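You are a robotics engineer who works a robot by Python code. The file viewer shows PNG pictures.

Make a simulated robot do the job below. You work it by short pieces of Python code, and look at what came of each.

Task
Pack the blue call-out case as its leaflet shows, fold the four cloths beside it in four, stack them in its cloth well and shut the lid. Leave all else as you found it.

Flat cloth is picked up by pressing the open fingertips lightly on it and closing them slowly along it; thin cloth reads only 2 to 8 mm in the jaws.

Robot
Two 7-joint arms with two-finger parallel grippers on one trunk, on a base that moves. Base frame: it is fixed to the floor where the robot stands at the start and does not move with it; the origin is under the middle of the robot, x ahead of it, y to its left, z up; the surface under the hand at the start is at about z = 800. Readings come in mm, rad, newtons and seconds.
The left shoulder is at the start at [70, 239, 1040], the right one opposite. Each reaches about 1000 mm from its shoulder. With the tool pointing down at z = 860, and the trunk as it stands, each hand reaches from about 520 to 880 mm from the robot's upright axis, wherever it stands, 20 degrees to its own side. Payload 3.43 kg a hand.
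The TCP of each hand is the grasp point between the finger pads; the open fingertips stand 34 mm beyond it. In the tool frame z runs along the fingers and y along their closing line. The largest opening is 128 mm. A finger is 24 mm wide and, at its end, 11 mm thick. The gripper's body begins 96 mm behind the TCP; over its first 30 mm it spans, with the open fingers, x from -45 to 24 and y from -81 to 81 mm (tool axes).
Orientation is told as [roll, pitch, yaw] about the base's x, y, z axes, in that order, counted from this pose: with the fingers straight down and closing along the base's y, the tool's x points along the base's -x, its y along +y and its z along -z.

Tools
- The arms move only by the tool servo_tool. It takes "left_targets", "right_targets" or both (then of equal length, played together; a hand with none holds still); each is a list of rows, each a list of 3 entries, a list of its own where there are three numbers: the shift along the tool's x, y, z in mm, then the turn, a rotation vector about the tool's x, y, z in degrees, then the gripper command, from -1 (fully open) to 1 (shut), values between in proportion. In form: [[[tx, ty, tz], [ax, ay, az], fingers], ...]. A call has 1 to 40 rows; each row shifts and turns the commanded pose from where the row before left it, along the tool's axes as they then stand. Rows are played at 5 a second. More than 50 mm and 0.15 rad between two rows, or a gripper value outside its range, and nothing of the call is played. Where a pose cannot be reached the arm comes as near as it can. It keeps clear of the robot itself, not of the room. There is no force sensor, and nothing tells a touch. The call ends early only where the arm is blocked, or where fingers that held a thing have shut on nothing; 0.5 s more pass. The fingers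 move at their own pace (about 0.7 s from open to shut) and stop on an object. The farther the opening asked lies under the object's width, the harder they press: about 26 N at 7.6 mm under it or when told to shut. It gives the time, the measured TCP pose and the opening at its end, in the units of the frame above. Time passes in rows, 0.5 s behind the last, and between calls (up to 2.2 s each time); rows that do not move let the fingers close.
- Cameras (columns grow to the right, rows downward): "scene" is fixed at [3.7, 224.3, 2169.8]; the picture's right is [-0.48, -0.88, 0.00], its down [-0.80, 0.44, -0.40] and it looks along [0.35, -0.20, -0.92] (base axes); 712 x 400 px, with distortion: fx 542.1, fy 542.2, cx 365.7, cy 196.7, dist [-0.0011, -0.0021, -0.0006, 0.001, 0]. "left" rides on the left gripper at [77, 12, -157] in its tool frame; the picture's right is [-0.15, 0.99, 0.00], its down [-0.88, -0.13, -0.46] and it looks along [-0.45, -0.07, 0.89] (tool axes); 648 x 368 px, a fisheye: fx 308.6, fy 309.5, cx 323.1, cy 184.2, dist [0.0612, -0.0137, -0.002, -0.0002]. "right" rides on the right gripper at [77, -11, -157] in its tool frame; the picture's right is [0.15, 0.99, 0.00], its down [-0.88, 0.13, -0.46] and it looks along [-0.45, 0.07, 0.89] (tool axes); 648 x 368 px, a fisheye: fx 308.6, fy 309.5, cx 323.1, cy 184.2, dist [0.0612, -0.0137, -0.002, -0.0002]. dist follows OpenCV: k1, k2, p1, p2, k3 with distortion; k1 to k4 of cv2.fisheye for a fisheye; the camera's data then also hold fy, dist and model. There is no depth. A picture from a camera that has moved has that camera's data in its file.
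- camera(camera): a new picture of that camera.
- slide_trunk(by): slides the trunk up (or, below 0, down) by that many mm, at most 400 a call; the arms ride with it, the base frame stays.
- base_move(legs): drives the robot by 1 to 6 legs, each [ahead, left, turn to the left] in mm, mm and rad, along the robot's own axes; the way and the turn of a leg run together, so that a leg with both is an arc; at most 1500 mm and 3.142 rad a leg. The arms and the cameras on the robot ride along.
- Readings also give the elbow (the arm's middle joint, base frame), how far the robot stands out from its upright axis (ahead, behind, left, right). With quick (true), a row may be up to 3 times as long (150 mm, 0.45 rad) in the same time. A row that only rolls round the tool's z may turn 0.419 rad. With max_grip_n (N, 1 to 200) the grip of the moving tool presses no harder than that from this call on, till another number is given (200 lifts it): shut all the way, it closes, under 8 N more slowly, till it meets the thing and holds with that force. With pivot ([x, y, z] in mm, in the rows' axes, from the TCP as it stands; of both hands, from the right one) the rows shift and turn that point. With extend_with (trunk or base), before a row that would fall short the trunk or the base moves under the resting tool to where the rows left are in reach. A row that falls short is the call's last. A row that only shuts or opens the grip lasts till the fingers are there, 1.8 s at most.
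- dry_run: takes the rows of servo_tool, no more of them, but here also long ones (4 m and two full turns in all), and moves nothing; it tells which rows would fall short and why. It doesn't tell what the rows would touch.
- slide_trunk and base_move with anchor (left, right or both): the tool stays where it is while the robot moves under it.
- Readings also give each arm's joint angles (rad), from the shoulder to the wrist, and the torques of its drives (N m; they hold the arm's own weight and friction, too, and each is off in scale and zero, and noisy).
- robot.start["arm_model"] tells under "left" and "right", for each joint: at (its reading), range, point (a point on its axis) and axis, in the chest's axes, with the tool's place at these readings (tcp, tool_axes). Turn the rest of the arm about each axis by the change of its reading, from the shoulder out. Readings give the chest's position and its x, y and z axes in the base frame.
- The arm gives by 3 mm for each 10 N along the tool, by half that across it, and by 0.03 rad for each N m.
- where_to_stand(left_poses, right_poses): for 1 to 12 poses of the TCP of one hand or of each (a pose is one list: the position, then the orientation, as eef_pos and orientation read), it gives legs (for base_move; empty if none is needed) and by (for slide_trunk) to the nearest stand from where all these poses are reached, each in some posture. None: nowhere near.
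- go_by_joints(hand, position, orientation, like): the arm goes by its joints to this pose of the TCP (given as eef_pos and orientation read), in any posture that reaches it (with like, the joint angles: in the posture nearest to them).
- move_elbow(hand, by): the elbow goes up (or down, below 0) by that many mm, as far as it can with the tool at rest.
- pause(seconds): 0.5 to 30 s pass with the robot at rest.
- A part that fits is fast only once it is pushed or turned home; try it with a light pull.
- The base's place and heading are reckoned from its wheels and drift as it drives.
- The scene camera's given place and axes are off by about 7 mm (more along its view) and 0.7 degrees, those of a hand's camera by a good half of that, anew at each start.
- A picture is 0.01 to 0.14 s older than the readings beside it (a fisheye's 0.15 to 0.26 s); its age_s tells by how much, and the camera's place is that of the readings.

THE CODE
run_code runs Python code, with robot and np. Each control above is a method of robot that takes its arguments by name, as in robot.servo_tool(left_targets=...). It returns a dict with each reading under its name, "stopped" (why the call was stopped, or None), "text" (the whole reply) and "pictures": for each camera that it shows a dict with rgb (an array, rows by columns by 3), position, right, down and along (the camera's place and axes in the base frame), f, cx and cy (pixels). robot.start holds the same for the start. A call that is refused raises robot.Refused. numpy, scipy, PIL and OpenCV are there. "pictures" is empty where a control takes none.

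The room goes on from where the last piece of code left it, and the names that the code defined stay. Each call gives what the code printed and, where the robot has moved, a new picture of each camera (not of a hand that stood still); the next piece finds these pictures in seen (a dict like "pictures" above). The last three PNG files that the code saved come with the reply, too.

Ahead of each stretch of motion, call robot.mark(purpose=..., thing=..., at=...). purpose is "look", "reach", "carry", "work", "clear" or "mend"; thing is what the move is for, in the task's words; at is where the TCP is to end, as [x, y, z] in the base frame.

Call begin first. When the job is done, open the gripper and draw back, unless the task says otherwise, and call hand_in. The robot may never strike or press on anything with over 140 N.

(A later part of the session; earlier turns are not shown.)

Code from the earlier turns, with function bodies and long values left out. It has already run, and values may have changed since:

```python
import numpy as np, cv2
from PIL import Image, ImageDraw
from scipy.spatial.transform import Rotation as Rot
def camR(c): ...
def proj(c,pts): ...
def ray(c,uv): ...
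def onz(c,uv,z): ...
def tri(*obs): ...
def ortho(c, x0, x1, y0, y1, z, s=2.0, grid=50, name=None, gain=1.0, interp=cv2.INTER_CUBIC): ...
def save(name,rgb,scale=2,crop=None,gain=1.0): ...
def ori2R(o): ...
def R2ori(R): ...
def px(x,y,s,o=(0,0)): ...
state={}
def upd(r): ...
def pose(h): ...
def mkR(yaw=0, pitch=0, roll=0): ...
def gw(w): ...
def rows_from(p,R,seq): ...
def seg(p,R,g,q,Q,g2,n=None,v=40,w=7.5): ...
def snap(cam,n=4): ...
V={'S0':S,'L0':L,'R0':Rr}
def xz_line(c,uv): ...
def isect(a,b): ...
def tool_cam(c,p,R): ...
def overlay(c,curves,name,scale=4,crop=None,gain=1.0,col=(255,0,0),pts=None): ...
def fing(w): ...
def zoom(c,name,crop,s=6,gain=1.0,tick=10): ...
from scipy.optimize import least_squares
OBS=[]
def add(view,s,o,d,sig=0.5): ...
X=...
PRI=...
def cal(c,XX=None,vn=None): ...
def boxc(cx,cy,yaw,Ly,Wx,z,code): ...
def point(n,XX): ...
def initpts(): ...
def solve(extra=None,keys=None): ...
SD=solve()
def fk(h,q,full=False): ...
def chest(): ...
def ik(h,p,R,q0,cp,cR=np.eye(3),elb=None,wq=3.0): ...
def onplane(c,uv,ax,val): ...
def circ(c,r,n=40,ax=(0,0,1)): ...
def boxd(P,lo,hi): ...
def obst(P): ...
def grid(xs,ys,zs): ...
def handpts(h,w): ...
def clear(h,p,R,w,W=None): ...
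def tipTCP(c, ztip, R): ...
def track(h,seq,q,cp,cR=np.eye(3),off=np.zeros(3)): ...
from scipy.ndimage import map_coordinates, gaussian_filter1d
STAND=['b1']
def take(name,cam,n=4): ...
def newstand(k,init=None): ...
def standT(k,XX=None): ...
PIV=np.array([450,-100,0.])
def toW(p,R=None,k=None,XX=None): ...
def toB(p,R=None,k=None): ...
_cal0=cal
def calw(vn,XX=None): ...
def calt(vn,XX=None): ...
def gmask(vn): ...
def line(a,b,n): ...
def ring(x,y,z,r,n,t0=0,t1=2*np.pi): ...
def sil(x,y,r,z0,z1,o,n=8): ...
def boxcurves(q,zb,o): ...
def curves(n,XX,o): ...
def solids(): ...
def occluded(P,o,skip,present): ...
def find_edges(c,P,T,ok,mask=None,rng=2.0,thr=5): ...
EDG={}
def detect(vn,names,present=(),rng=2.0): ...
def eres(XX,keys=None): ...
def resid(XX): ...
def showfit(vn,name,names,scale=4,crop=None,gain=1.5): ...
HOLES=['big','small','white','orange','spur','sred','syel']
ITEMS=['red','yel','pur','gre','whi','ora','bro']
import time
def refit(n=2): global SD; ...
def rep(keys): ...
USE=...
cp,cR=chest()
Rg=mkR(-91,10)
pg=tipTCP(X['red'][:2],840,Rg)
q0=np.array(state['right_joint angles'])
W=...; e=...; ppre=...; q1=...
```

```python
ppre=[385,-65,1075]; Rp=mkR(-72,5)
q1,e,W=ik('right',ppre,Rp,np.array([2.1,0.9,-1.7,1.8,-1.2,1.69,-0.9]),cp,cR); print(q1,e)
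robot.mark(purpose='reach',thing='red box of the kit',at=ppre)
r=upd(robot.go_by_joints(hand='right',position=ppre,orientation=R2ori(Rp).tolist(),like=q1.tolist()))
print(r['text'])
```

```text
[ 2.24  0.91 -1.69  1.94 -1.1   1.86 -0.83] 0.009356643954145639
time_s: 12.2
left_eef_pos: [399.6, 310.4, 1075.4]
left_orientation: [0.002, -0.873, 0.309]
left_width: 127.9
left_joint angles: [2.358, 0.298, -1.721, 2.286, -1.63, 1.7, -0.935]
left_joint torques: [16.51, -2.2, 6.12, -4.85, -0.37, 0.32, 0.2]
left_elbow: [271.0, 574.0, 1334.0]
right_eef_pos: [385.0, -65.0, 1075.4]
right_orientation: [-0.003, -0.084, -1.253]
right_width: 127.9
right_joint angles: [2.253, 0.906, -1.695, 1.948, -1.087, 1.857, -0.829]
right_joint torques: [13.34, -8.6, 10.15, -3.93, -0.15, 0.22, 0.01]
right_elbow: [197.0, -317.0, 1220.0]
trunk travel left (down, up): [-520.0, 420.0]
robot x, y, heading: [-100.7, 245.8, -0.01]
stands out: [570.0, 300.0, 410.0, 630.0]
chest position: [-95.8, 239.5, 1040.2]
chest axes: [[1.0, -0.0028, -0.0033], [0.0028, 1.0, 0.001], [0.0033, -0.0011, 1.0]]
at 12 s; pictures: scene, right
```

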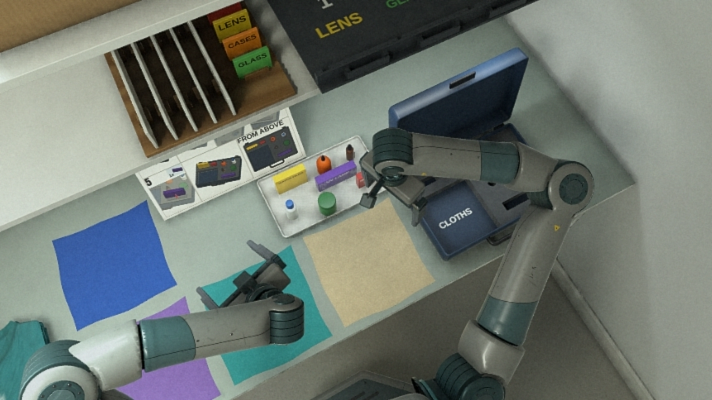

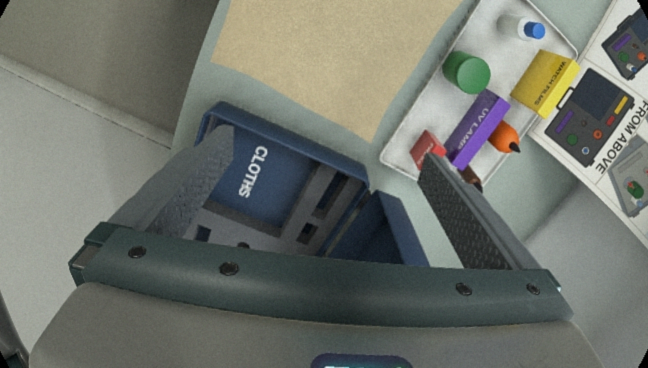

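```python
take('R3','right')
USE={'R3':(['sred','syel']+ITEMS,ITEMS)}
refit(2)
rep(['left','right','b1','zt','zf','ztray','cyaw']+ITEMS+['spur','sred','syel','v.R3'])
showfit('R3','a.png',['sred','syel']+ITEMS,5,(270,0,600,260));
```

```text
edges 1557 rms px 0.3231872883730748 t 26.893090963363647
left [ 2.1   0.45  4.22 -0.03  0.1  -0.11] [0.3  0.58 0.82 0.1  0.08 0.07]
right [-3.48  2.26  0.29  0.15 -0.25  0.38] [0.33 0.59 0.84 0.09 0.08 0.08]
b1 [ 0.42 -0.37  0.16] [0.74 0.81 0.1 ]
zt [799.86] [1.22]
zf [835.71] [0.98]
ztray [804.54] [1.06]
cyaw [-0.04] [0.15]
red [555.4  -89.27  -1.61  43.09  19.38 860.44] [0.8  0.54 0.5  0.27 0.32 1.  ]
yel [644.05  89.1   -1.3   86.89  19.84 882.57] [1.   0.68 0.27 0.27 0.28 0.95]
pur [599.91 -25.07  -1.05 115.54  23.21 854.54] [0.88 0.58 0.19 0.33 0.23 0.99]
gre [537.05  34.33  23.55 858.84] [0.83 0.6  0.09 0.93]
whi [565.05 125.97  15.03 865.01   9.75 885.47] [0.92 0.68 0.15 3.   0.1  0.9 ]
ora [644.09 -10.99  19.8  855.  ] [1.08 0.62 0.13 3.  ]
bro [642.53 -91.24  10.61 858.  ] [1.02 0.62 0.13 3.  ]
spur [ 300.68 -432.51  117.76   25.56] [0.79 0.62 0.36 0.2 ]
sred [ 463.89 -303.62   45.15   21.7 ] [0.74 0.54 0.4  0.24]
syel [ 464.04 -220.5    89.19   21.52] [0.73 0.51 0.39 0.22]
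v.R3 [-0.14 -0.2  -0.21  0.    0.05  0.04] [0.52 0.55 0.45 0.08 0.08 0.07]
at 12 s; pictures: a.png
```

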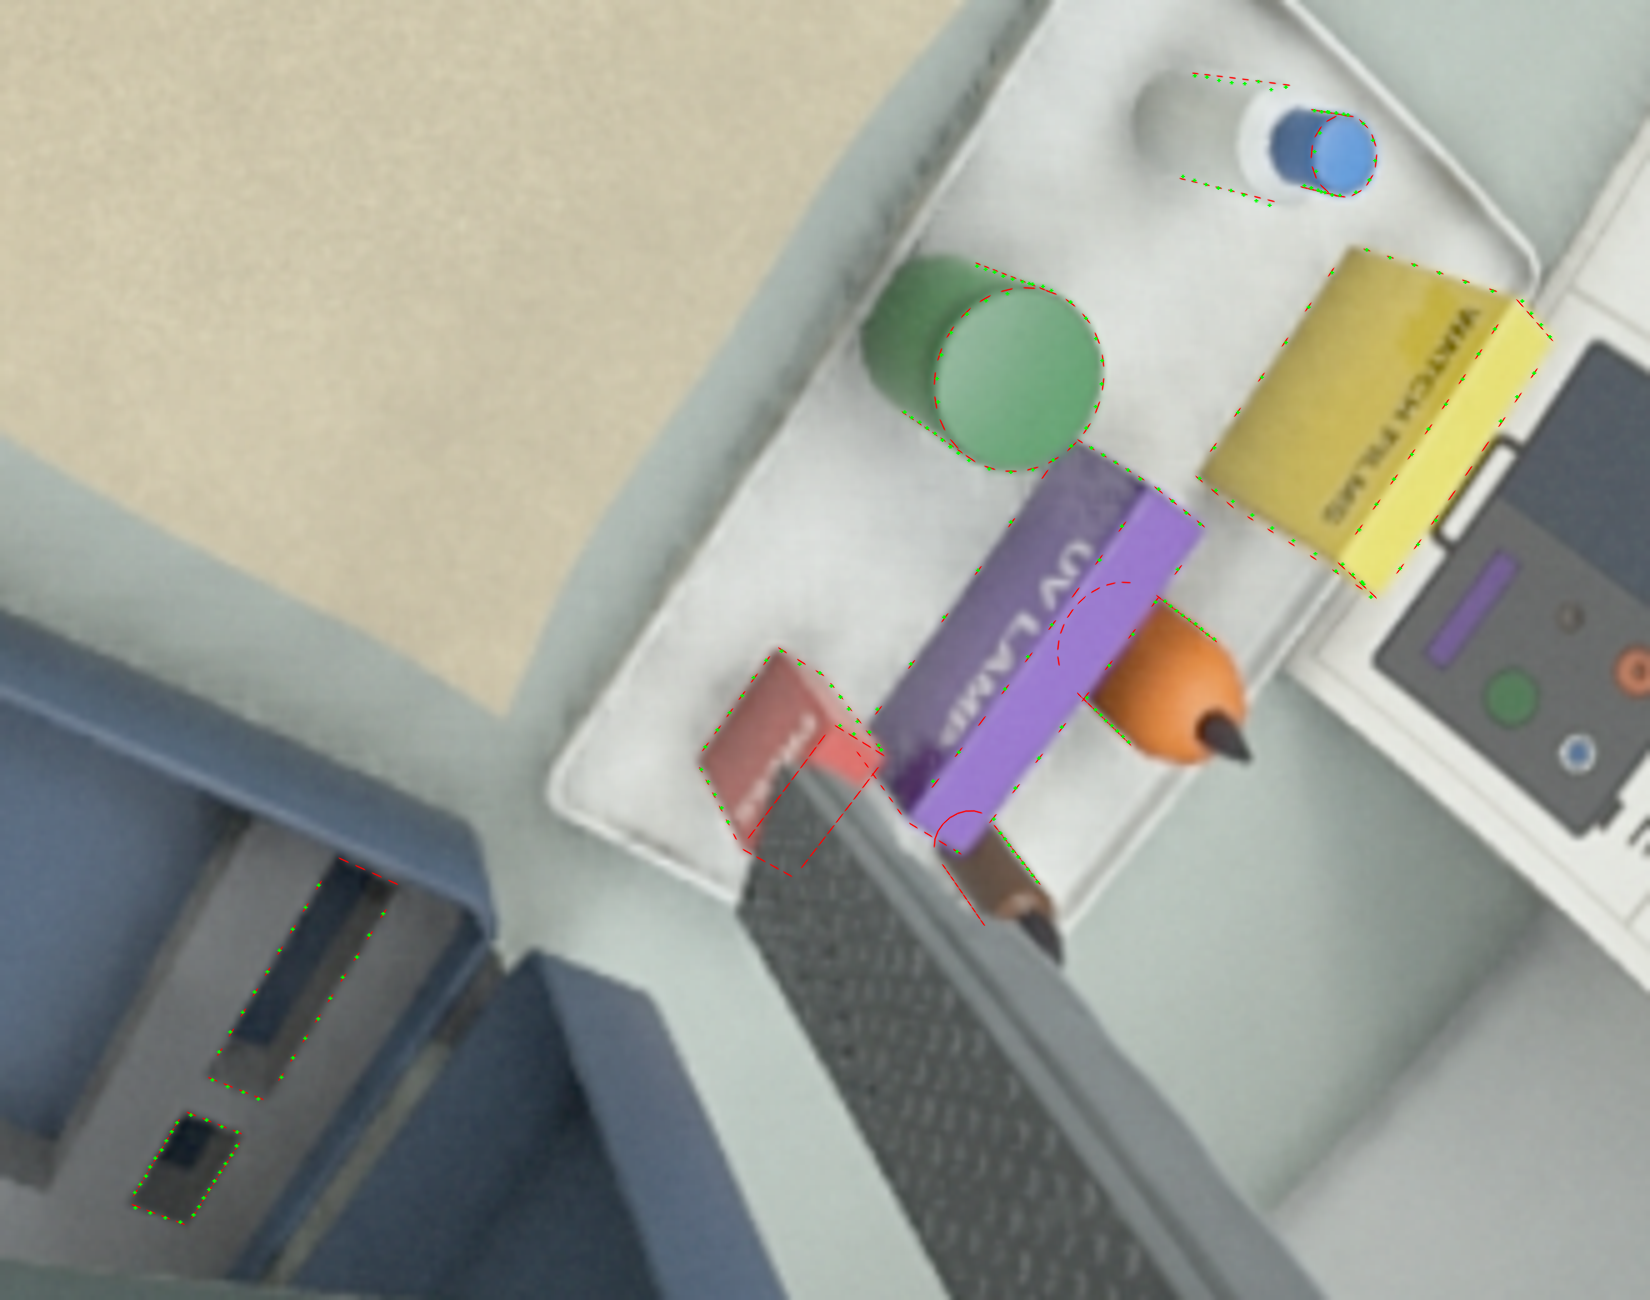

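```python
from scipy.interpolate import PchipInterpolator, CubicSpline
def smooth(p,R,w0,wps,v=42,wdeg=7.5,n=None,ease=0.45):
    """wps: list of (pos,R or None,width or None); one flowing path, slower at both ends"""
    Ps=[np.asarray(p,float)];Rs=[R];Ws=[w0]
    for q,Q,w in wps:
        Ps.append(np.asarray(q,float));Rs.append(Rs[-1] if Q is None else Q);Ws.append(Ws[-1] if w is None else w)
    rv=[Rot.from_matrix(Q@R.T).as_rotvec() for Q in Rs]
    d=[max(np.linalg.norm(Ps[i+1]-Ps[i])/v,np.degrees(Rot.from_matrix(Rs[i].T@Rs[i+1]).magnitude())/wdeg,1e-3) for i in range(len(wps))]
    s=np.r_[0,np.cumsum(d)]; f=PchipInterpolator(s,np.c_[Ps,rv,Ws])
    tt=np.linspace(0,s[-1],400); Y=f(tt)
    dl=np.maximum(np.linalg.norm(np.diff(Y[:,:3],axis=0),axis=1)/v,np.degrees(np.linalg.norm(np.diff(Y[:,3:6],axis=0),axis=1))/wdeg)+1e-9
    Ls=np.r_[0,np.cumsum(dl)]; T=Ls[-1]
    # speed: ramps over about one row at each end
    sp=np.minimum(1,np.minimum(np.sqrt(0.08+Ls/0.8),np.sqrt(0.02+(T-Ls)/(2.5*ease+1e-6))))
    tm=np.r_[0,np.cumsum(dl/sp[1:])]
    if n is None: n=max(1,int(np.ceil(tm[-1]-0.15)))
    Y=f(np.interp(np.arange(1,n+1)/n*tm[-1],tm,tt))
    return [(y[:3],Rot.from_rotvec(y[3:6]).as_matrix()@R,float(y[6])) for y in Y]
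CW={'left':128.,'right':128.}   # last commanded openings
def wpose(h): return toW(*pose(h))
def mkrows(h,seq):
    p,R=wpose(h); return rows_from(p,R,[(a,b,gw(w)) for a,b,w in seq])
def check(h,seq,held=None,verbose=False):
    cp,cR=chest(); q=np.array(state[h+'_joint angles']); off=cp+cR@fk(h,q)[0]-pose(h)[0]
    o=track(h,[toB(a,b)+(w,) for a,b,w in seq],q,cp,cR,off); m={}
    for (a,b,w),(q,e,W) in zip(seq,o):
        c=clear(h,a,b,held or max(w,0),toW(W))
        if verbose: print(a.round(),q,round(e,1),c)
        for k,v in c.items(): m[k]=min(m.get(k,999),v)
    print(h,'clear',m,'ikerr',round(max(x[1] for x in o),1),'end q',o[-1][0],'elbow',o[-1][2][3].round())
    return m
def play(left=None,right=None,dry=True,**kw):
    a={}
    if left: a['left_targets']=mkrows('left',left)
    if right: a['right_targets']=mkrows('right',right)
    if dry:
        d=robot.dry_run(**a)['text']
        if 'every row is in reach' not in d: print('DRY:',d); raise RuntimeError('not in reach')
    r=upd(robot.servo_tool(**a,**kw))
    for h,s in(('left',left),('right',right)):
        if s:
            CW[h]=s[-1][2]; p,R=wpose(h)
            print(h,'t',r['time_s'],'stopped',r['stopped'],'at',p,'err',p-s[-1][0],'rot err',np.degrees(Rot.from_matrix(R@s[-1][1].T).as_rotvec()),'w',r[h+'_width'],'elbow',r[h+'_elbow'],'q',r[h+'_joint angles'])
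    return r
def mark(purpose,thing,at): robot.mark(purpose=purpose,thing=thing,at=[float(round(x,1)) for x in toB(at)])
Rg=mkR(-90+X['red'][2],8); pg=tipTCP(X['red'][:2],839.5,Rg); print(pg)
sq=smooth(*wpose('right'),128,[(pg+[-45,12,90],Rg,50),(pg+[0,0,36],Rg,32)])
m=check('right',sq); print(len(sq))
assert min(m.values())>10
mark('reach','red box of the kit',pg)
r=play(right=sq)
```

```text
[555.5  -85.93 874.84]
right clear {'lid': 30, 'shelf': 17, 'wall': 377, 'leaf': 167, 'rim': 70} ikerr 0.0 end q [ 1.94  0.73 -1.88  1.56 -1.39  1.62 -0.77] elbow [ 293. -265. 1152.]
7
right t 14.0 stopped None at [555.88 -86.28 910.5 ] err [ 0.38 -0.36 -0.34] rot err [-0.07  0.29 -0.28] w 31.9 elbow [290.0, -264.0, 1152.0] q [1.934, 0.733, -1.866, 1.552, -1.401, 1.635, -0.766]
at 14 s; pictures: scene, right
```

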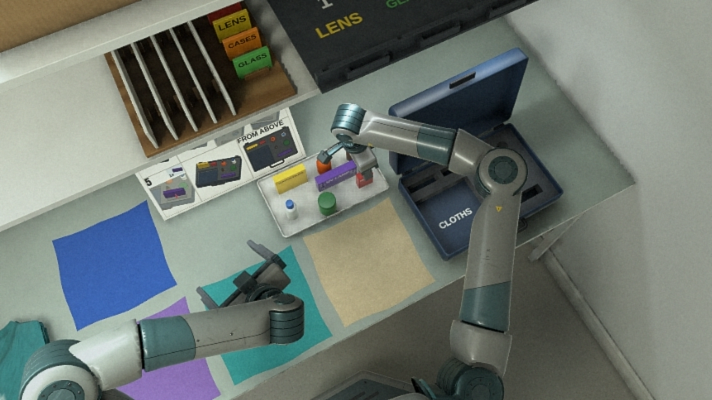

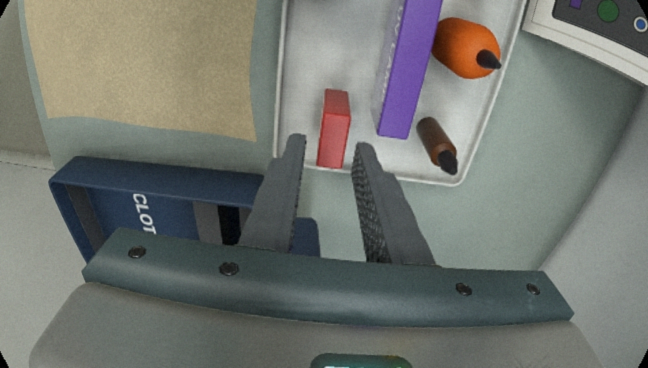

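```python
take('R4','right')
USE={'R4':(['red','pur','ora','bro'],ITEMS)}
refit(2)
rep(['left','right','b1','zt','zf','ztray','cyaw']+ITEMS+['spur','sred','syel','v.R4'])
showfit('R4','a.png',['red','pur','ora','bro'],6,(260,0,520,200))
overlay(calt('R4'),fing(31.9),'b.png',8,(250,110,420,260),1.4);
```

```text
edges 1657 rms px 0.3290272306047285 t 37.99827980995178
left [ 2.12  0.4   4.08 -0.06  0.11 -0.1 ] [0.29 0.57 0.77 0.1  0.08 0.07]
right [-3.43  2.19  0.07  0.11 -0.29  0.4 ] [0.31 0.57 0.78 0.09 0.08 0.08]
b1 [-0.14  0.08  0.18] [0.69 0.74 0.09]
zt [799.05] [1.19]
zf [835.36] [0.95]
ztray [803.64] [0.98]
cyaw [-0.05] [0.15]
red [555.96 -89.3   -1.75  43.13  19.45 859.68] [0.72 0.54 0.4  0.22 0.22 0.92]
yel [644.77  89.5   -1.29  87.1   19.88 881.87] [0.91 0.66 0.27 0.26 0.28 0.9 ]
pur [600.39 -24.86  -1.   115.58  23.65 853.94] [0.79 0.57 0.16 0.3  0.17 0.93]
gre [537.44  34.58  23.6  858.15] [0.78 0.59 0.09 0.88]
whi [565.52 126.42  15.06 865.07   9.77 884.79] [0.87 0.65 0.15 3.   0.1  0.86]
ora [645.08 -10.99  19.83 855.  ] [0.93 0.61 0.11 3.  ]
bro [643.7  -91.34  10.66 858.  ] [0.84 0.6  0.09 3.  ]
spur [ 300.54 -432.92  117.93   25.6 ] [0.74 0.62 0.35 0.19]
sred [ 464.01 -303.89   45.24   21.74] [0.68 0.53 0.4  0.24]
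syel [ 464.15 -220.66   89.27   21.55] [0.67 0.51 0.39 0.22]
v.R4 [-0.67  0.16  0.63 -0.04  0.05 -0.07] [0.57 0.5  0.51 0.09 0.09 0.09]
at 14 s; pictures: a.png, b.png
```

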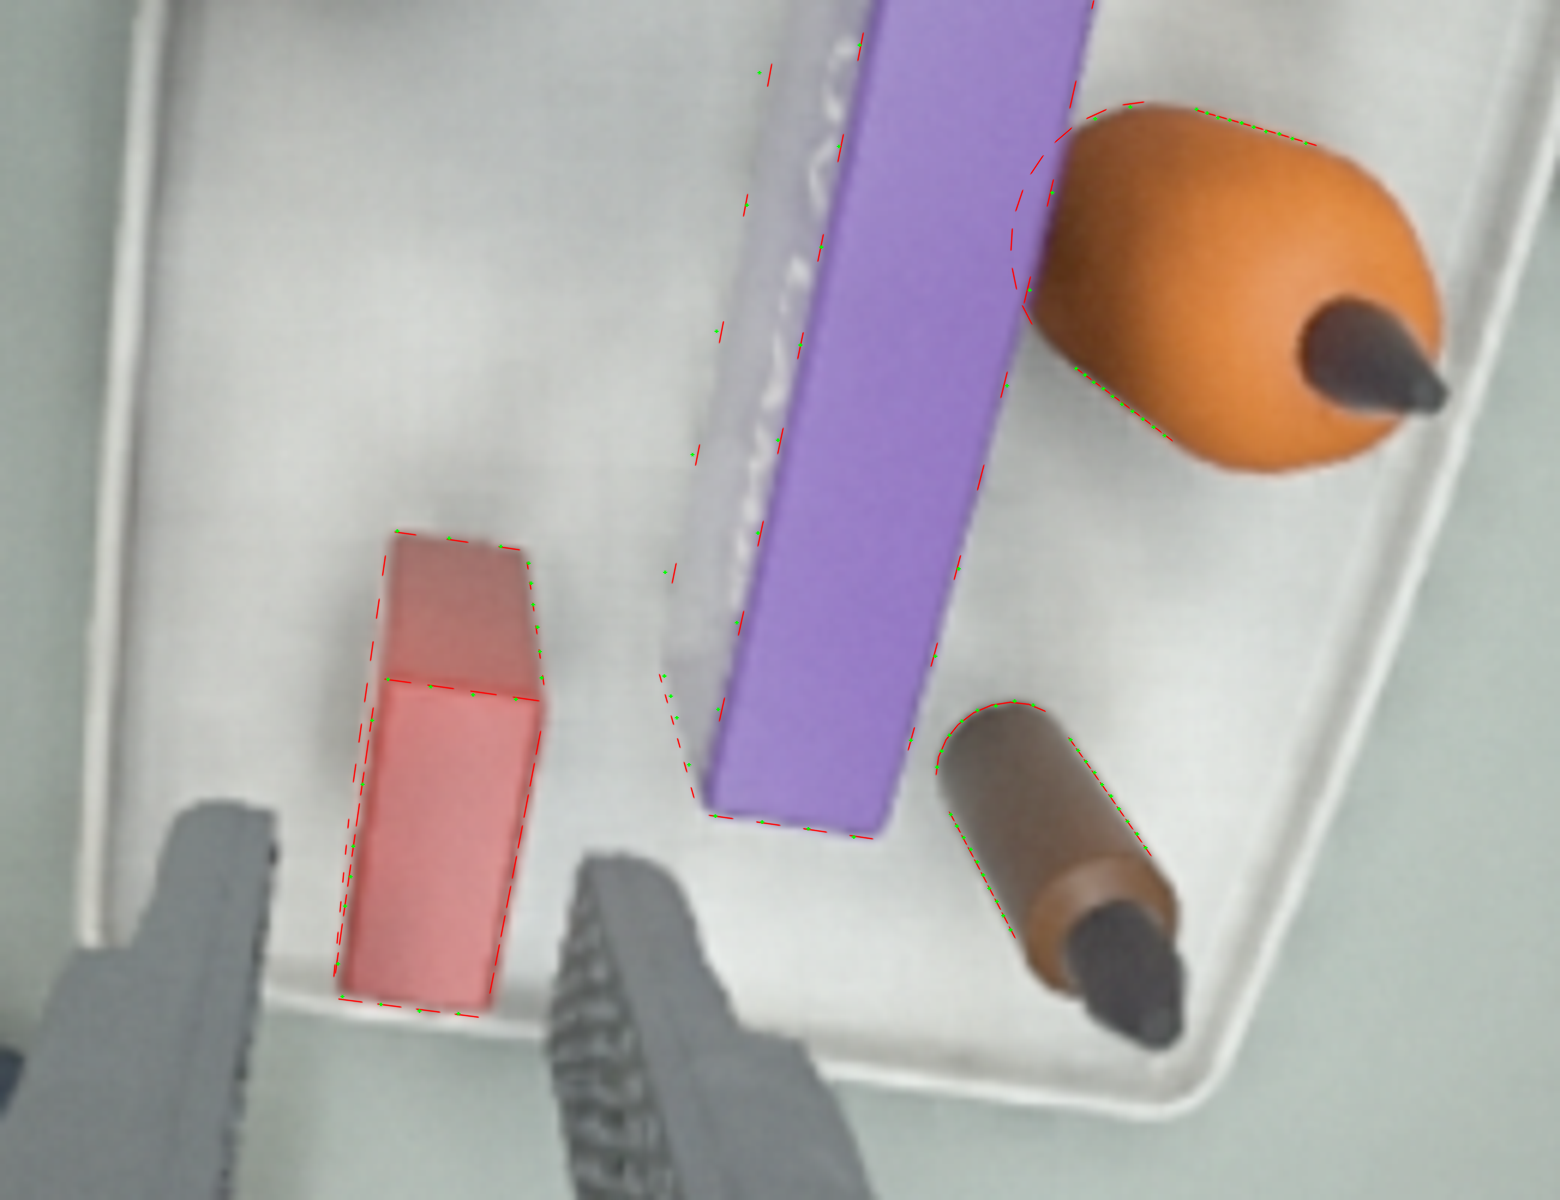

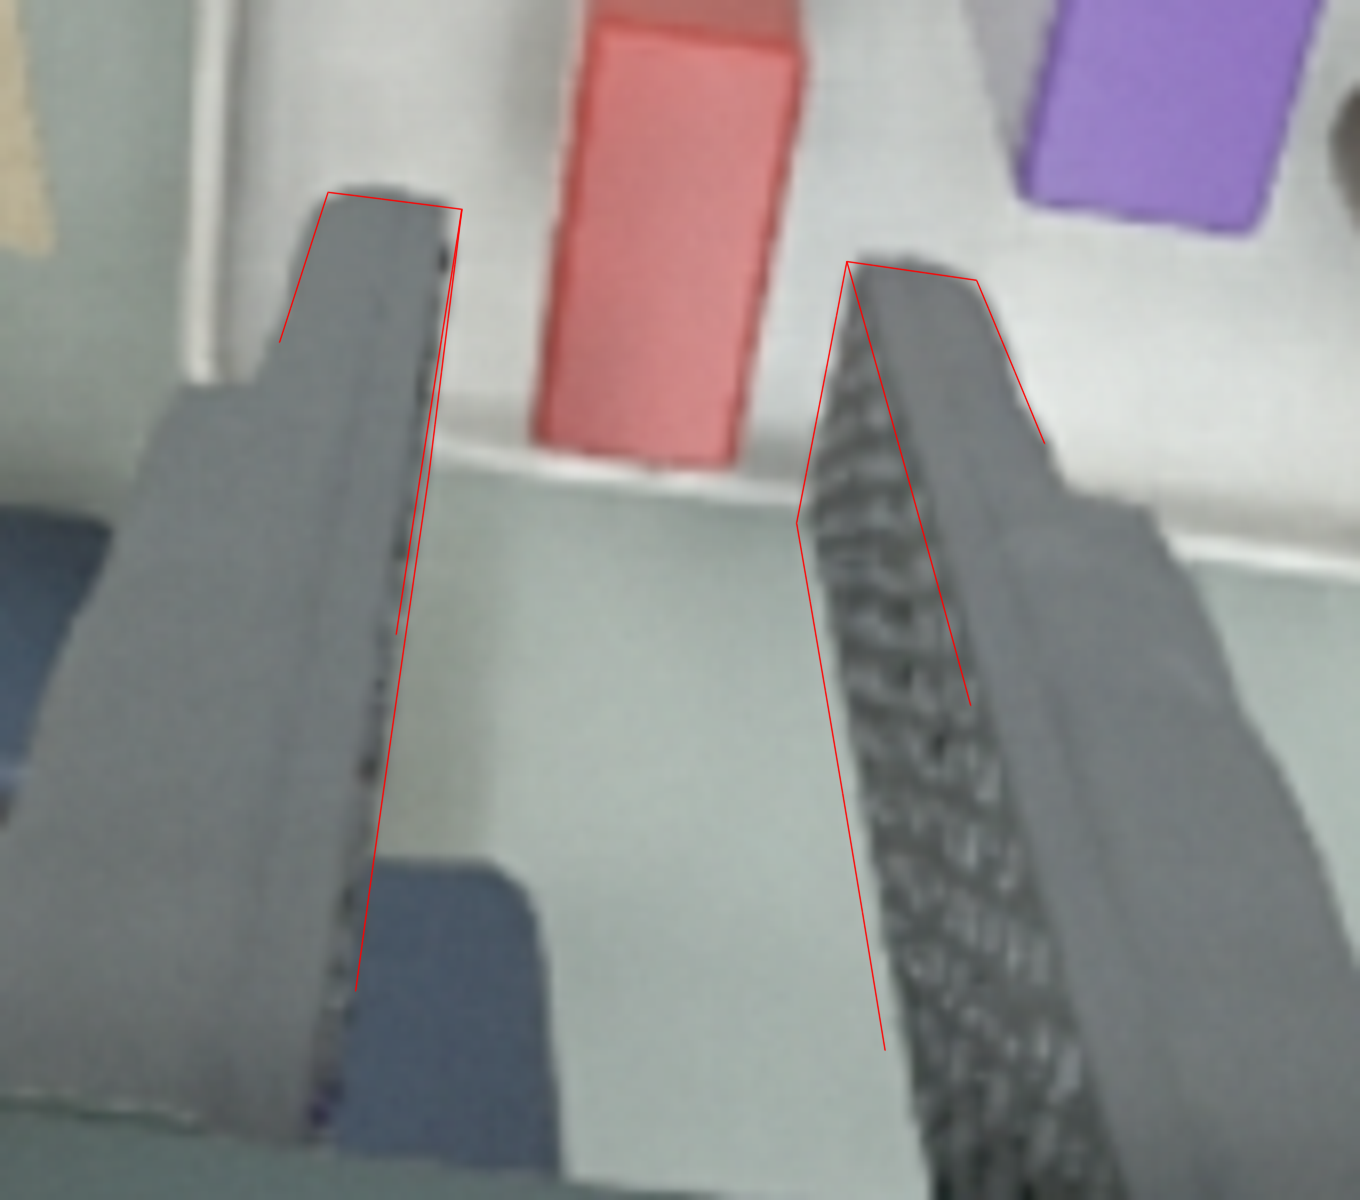

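```python
def grab(h,pg,Rg,w,thing,v=30):
    sq=smooth(*wpose(h),CW[h],[(pg,Rg,w)],v=v)+[(pg,Rg,0)]
    mark('reach',thing,pg)
    return play(**{h:sq})
Rg=mkR(-90+X['red'][2],8); pg=tipTCP(X['red'][:2],839,Rg); print(pg)
r=grab('right',pg,Rg,32,'red box of the kit')
G={'red':wpose('right')}
take('R5','right')
showfit('R5','a.png',['red'],6,(240,60,440,260));
```

```text
[556.07 -85.96 874.34]
right t 15.8 stopped None at [555.82 -86.4  874.7 ] err [-0.24 -0.43  0.36] rot err [ 0.08 -0.4  -0.03] w 19.1 elbow [291.0, -269.0, 1134.0] q [1.881, 0.749, -1.874, 1.581, -1.445, 1.578, -0.745]
at 16 s; pictures: scene, right, a.png
```

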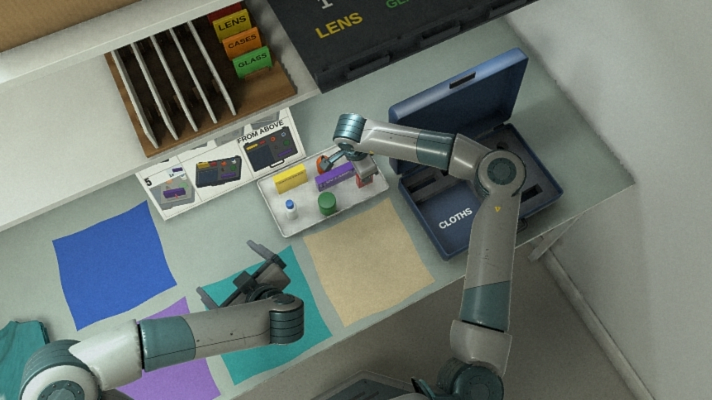

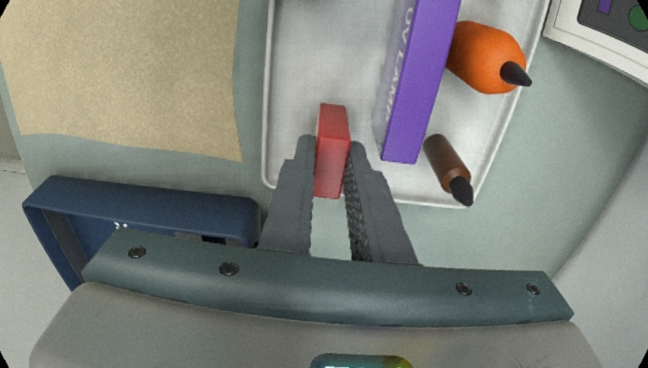

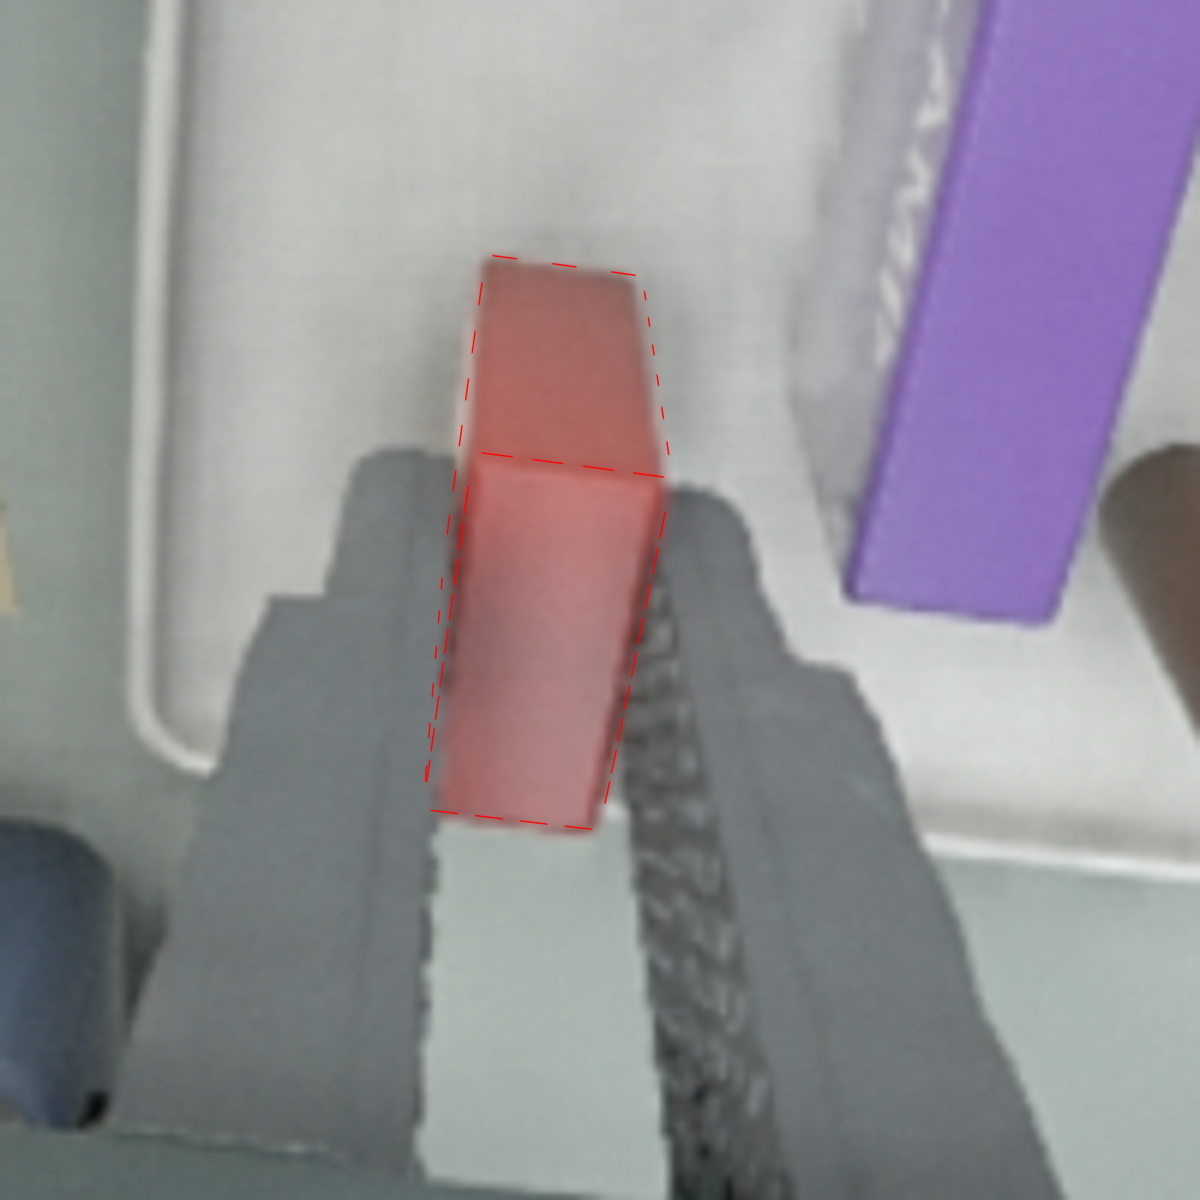

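```python
def cam_from_tool(vn,p,R):
    t=calt(vn); d=dict(t); d['position']=p+R@t['position']
    for k in('right','down','along'): d[k]=R@t[k]
    return d
def held_fit(vn,n,tilt=False,show=None,crop=(240,60,440,260),mask=True):
    """pose of the held item in the grasp-time frame: returns shift (x,y,z) and turn (deg) about its bottom middle"""
    c=cam_from_tool(vn,*G[n]); o=c['position']; P,T,ok=curves(n,X,o); b=np.r_[X[n][:2],X['ztray']]
    m=gmask(vn) if mask else None
    if m is not None: m=cv2.erode(m,np.ones((5,5),np.uint8))
    e=np.zeros(6); sg=np.array([1.5,1.5,.3,.7 if tilt else .1,.7 if tilt else .1,1 if n in('red','yel','pur') else .001])
    tf=lambda e,P:(P-b)@Rot.from_rotvec(np.radians(e[3:])).as_matrix().T+b+e[:3]
    for it in range(3):
        i,uv,nr=find_edges(c,tf(e,P),T,ok.copy(),m,2.5 if it==0 else 1.8)
        s=least_squares(lambda e:np.r_[((proj(c,tf(e,P[i]))-uv)*nr).sum(1)/.6,e/sg],e,loss='soft_l1',f_scale=1.5); e=s.x
    print('held',n,e,'n',len(i),'rms',np.sqrt(np.mean(s.fun[:len(i)]**2))*.6)
    if show:
        Q=tf(e,P); overlay(c,[[a-t,a+t] for a,t in zip(Q[ok],T[ok])],show,6,crop,1.4,pts=uv)
    return e
def view_fit(vn,names,present=(),held=None,show=None,crop=None,scale=4):
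    """where the tool truly stands among the holes"""
    c=calw(vn); m=gmask(vn)
    if held:
        ch=cam_from_tool(vn,*G[held]); P=curves(held,X,ch['position'])[0]; P=np.r_[P,np.c_[P[:,:2],np.full(len(P),X['ztray'][0])]]
        hm=np.zeros_like(m); cv2.fillConvexPoly(hm,cv2.convexHull(proj(ch,P).astype(np.int32)),1); m|=cv2.dilate(hm,np.ones((9,9),np.uint8))
    k='v.'+vn; sg=np.array([1,1,.6,.1,.1,.15])
    for it in range(3):
        c=calw(vn); o=np.asarray(c['position']); E=[]
        for n in names:
            P,T,ok=curves(n,X,o); ok=ok&~occluded(P,o,n,present); e=find_edges(c,P,T,ok,m,3 if it==0 else 2,thr=3)
            if len(e[0])>2: EDG[(vn,n)]=e; E.append((P[e[0]],e[1],e[2]))
        P,uv,nr=[np.concatenate(a) for a in zip(*E)]
        def f(e):
            XX=dict(X); XX[k]=e; return np.r_[((proj(calw(vn,XX),P)-uv)*nr).sum(1)/.6,e/sg]
        s=least_squares(f,X[k],loss='soft_l1',f_scale=1.5); X[k]=s.x
    c=calw(vn); t=calt(vn); R=camR(c).T@camR(t); p=c['position']-R@t['position']
    pm,Rm=toW(*V[vn]['tool'],k=V[vn]['stand'])
    print('view',vn,X[k],'n',len(P),'rms',np.sqrt(np.mean(s.fun[:len(P)]**2))*.6,'tool off',p-pm)
    if show: showfit(vn,show,names,scale,crop)
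    return p,R
HE={}
def item_in_tool(n):
    p,R=G[n]; e=HE[n]; b=np.r_[X[n][:2],X['ztray']]+e[:3]
    A=Rot.from_rotvec(np.radians(e[3:])).as_matrix()@Rot.from_euler('z',X[n][2] if n in('red','yel','pur') else 0,degrees=True).as_matrix()
    return R.T@(b-p),R.T@A
SLOT={'red':'sred','yel':'syel','pur':'spur','whi':'f.white','ora':'f.orange','gre':'f.big','bro':'f.small'}
def place_pose(n,zbot,yaw=0):
    t,A=item_in_tool(n); R=Rot.from_euler('z',yaw+X['cyaw'][0],degrees=True).as_matrix()@A.T
    return np.r_[X[SLOT[n]][:2],zbot]-R@t,R
HE['red']=held_fit('R5','red')
ph,Rh=place_pose('red',842); print(ph,np.degrees(R2ori(Rh)))
p,R=wpose('right')
sq=smooth(p,R,0,[(p+[-4,0,45],R,0),([470,-105,946],None,0),([438,-185,950],Rh,0),([452,-275,940],Rh,0),(ph,Rh,0)])
m=check('right',sq,held=20); print(len(sq)); print(np.array([s[0] for s in sq]))
```

```text
held red [-0.09 -0.8   0.07  0.04 -0.06  1.  ] n 21 rms 0.6430234143234349
[ 463.98 -300.13  912.98] [  0.35  -7.95 -91.13]
right clear {'lid': 13, 'shelf': 29, 'wall': 303, 'leaf': 167, 'rim': 24} ikerr 0.0 end q [ 2.03  1.19 -1.9   1.66 -1.52  1.71 -1.11] elbow [ 147. -385. 1113.]
10
[[ 554.8   -86.4   899.85]
 [ 535.46  -88.46  931.13]
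 [ 496.58  -95.81  941.43]
 [ 461.41 -113.7   947.22]
 [ 444.03 -150.51  949.35]
 [ 438.09 -190.8   949.95]
 [ 442.41 -231.4   947.48]
 [ 450.86 -270.86  941.07]
 [ 459.85 -293.35  923.4 ]
 [ 463.98 -300.13  912.98]]
at 16 s; pictures: none, as the robot has not moved
```

```python
HE['red']=np.array([-0.1,-0.7,0,0,0,0.])
ph,Rh=place_pose('red',842)
sq=smooth(p,R,0,[(p+[-4,0,45],R,0),([468,-105,946],None,0),([436,-185,950],Rh,0),([450,-275,940],Rh,0),(ph,Rh,0)])
mark('carry','red box of the kit',place_pose('red',806)[0])
r=play(right=sq)
take('R6','right')
held_fit('R6','red',show='b.png')
pt,Rt=view_fit('R6',HOLES,held='red',show='a.png',crop=(100,0,460,260),scale=4.5)
print('true-target',pt-ph,np.degrees(Rot.from_matrix(Rt@Rh.T).as_rotvec()))
t,A=item_in_tool('red'); print('bottom',pt+Rt@t,X['sred'])
```

```text
right t 18.4 stopped None at [ 464.28 -300.58  913.4 ] err [ 0.42 -0.29  0.34] rot err [-0.11  0.11 -0.  ] w 18.9 elbow [144.0, -384.0, 1116.0] q [2.035, 1.183, -1.901, 1.663, -1.524, 1.71, -1.126]
held red [-0.4  -0.22  0.32  0.01  0.03  0.33] n 20 rms 0.5655085466918566
view R6 [ 0.03  0.57  0.29 -0.05  0.02  0.13] n 54 rms 0.3363169650504271 tool off [0.21 0.48 0.36]
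true-target [0.63 0.19 0.7 ] [-0.16  0.13  0.13]
bottom [ 464.49 -303.9   842.71] [ 464.01 -303.89   45.24   21.74]
at 18 s; pictures: scene, right, b.png, a.png
```

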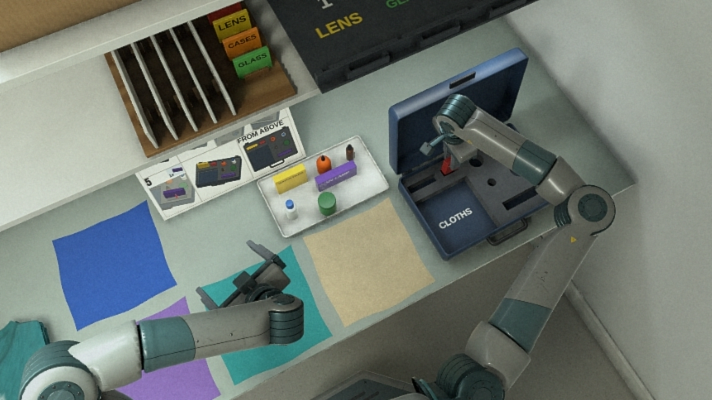

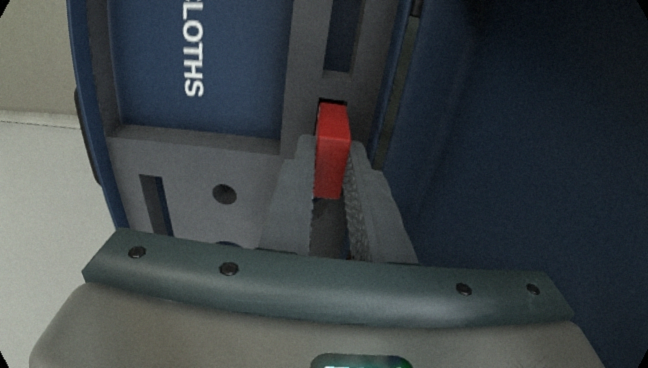

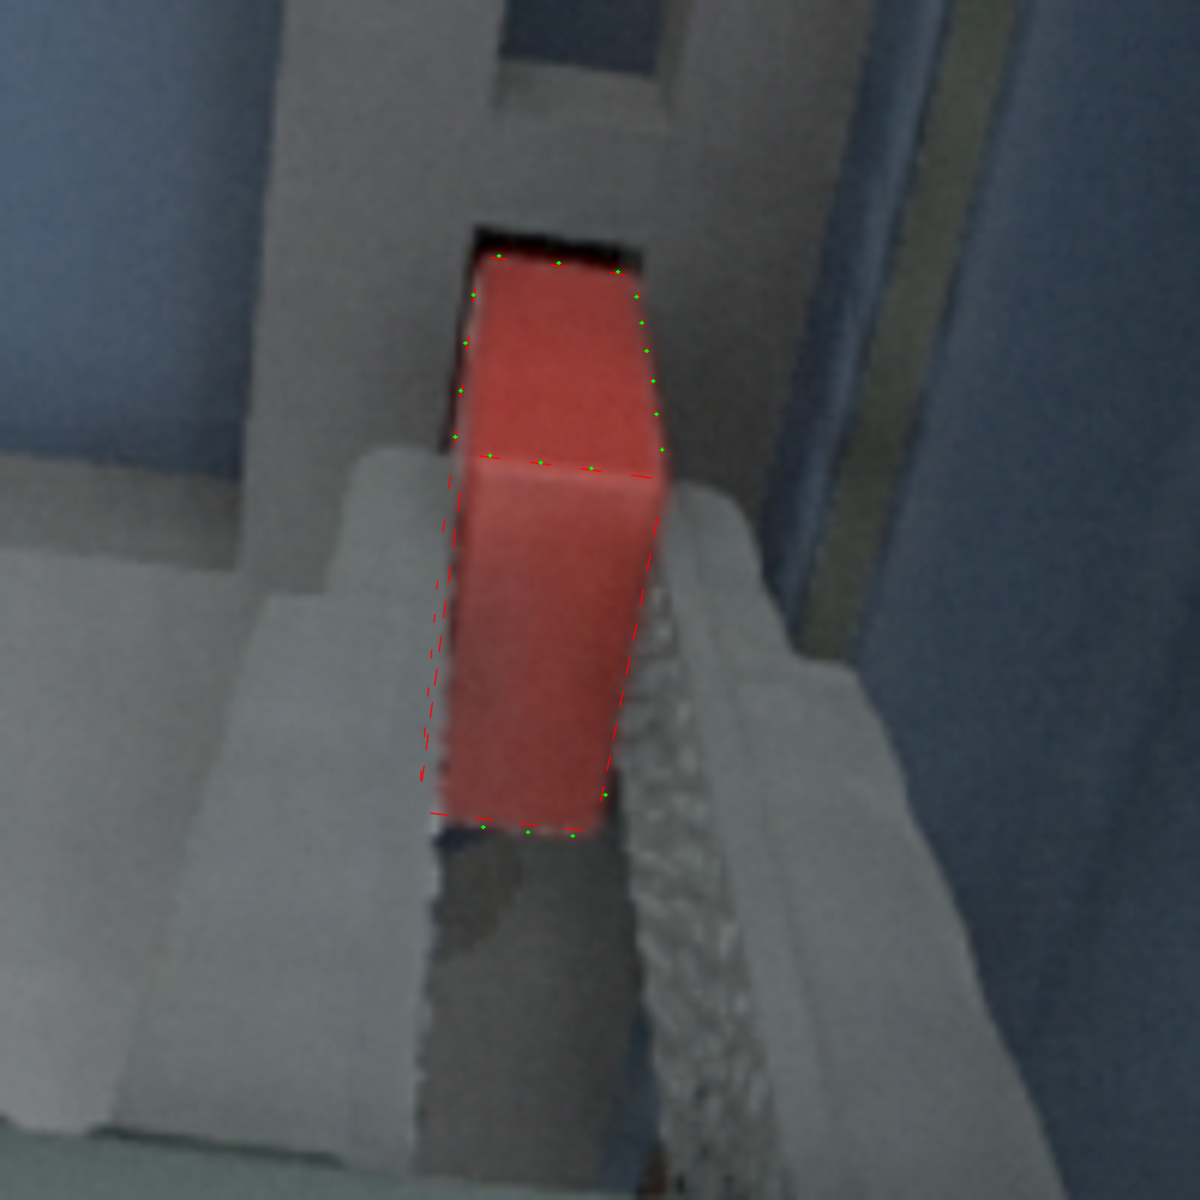

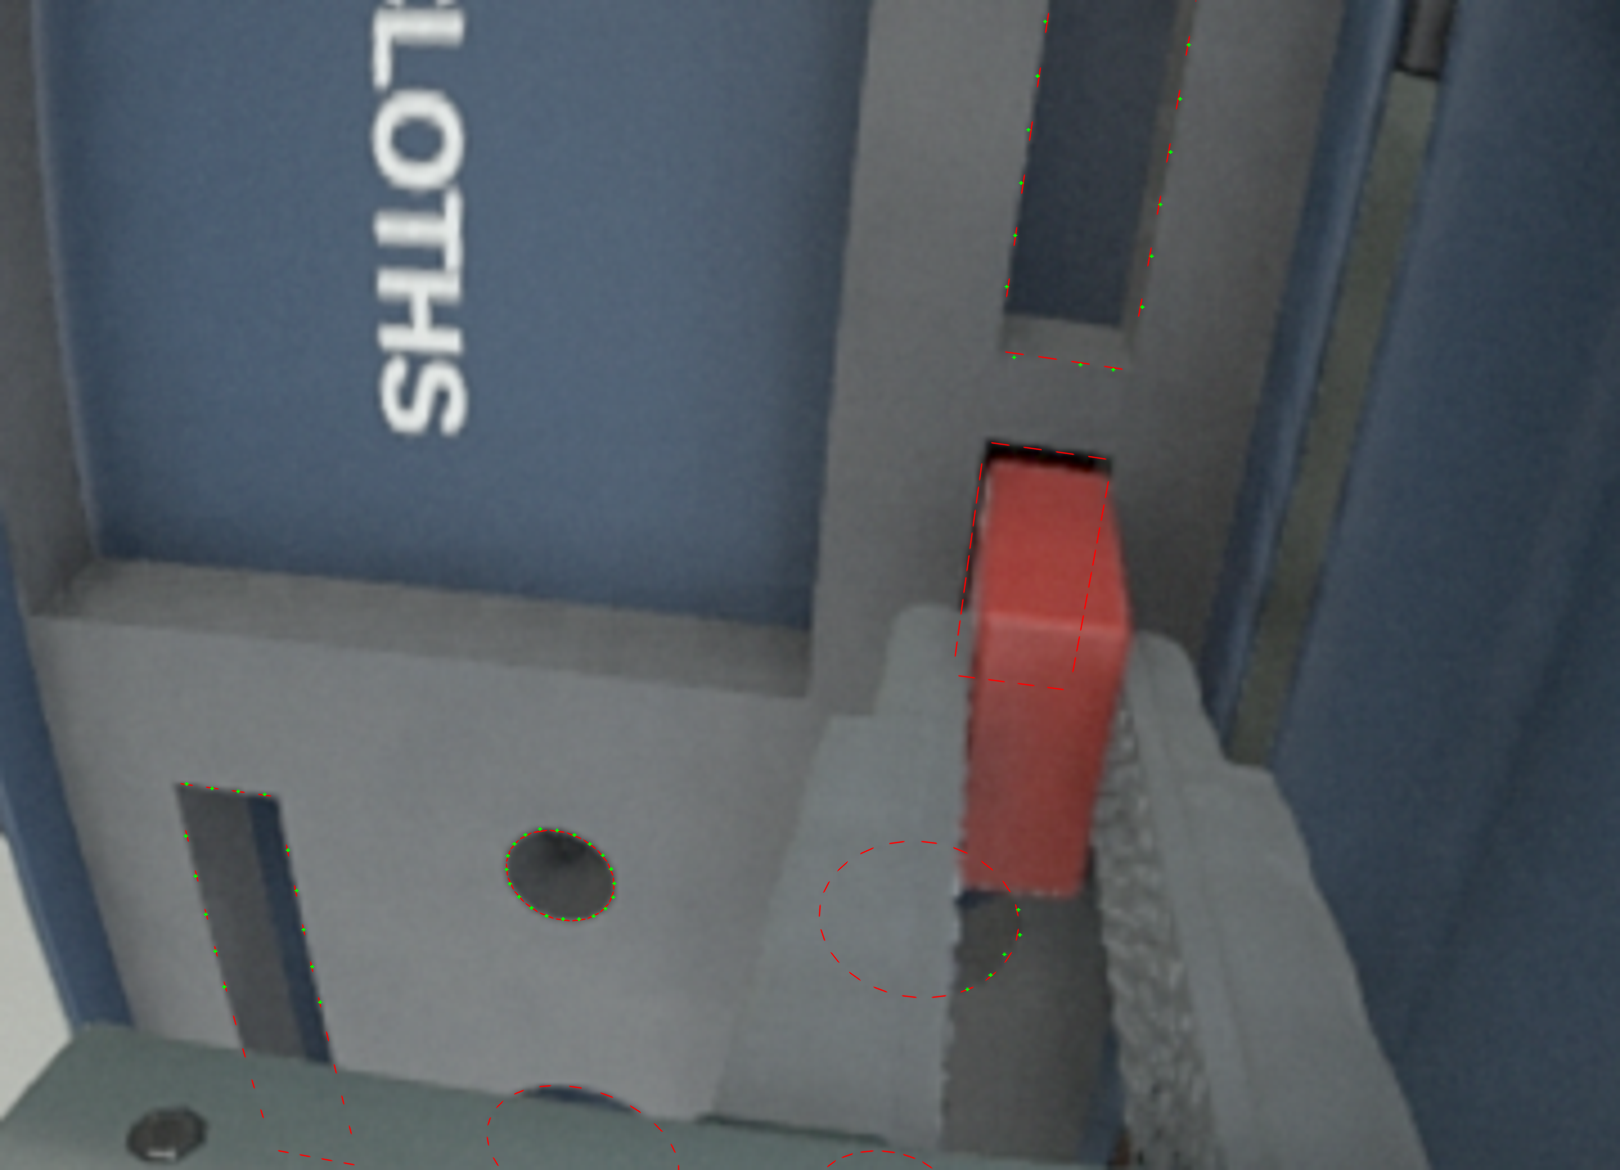

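```python
print(X['p.O'],X['ztray'],X['zf'])
def lower(h,dxy,dz,n,Rfix=None,w=0):
    p,R=wpose(h); Q=R if Rfix is None else Rfix@R
    zs=np.arange(1,n+1)/n
    sq=[(p+np.array([dxy[0],dxy[1],-dz*t]),Q,w) for t in zs]
    return play(**{h:sq},dry=False)
r=lower('right',(-0.4,0),14,3)
print(r['right_joint torques'])
take('R7','right',2); held_fit('R7','red',show='b.png');
```

```text
[ 343.06 -243.22  806.39] [803.64] [835.36]
right t 19.3 stopped None at [ 464.38 -300.28  899.9 ] err [0.5 0.3 0.5] rot err [-0.   -0.    0.11] w 18.9 elbow [144.0, -385.1, 1111.0] q [2.012, 1.189, -1.904, 1.674, -1.536, 1.688, -1.119]
[12.44, -9.04, 12.0, -0.83, -0.44, 0.12, 0.02]
held red [-0.22 -0.28  0.25 -0.01  0.02  0.07] n 20 rms 0.5449274394244519
at 19 s; pictures: scene, right, b.png
```

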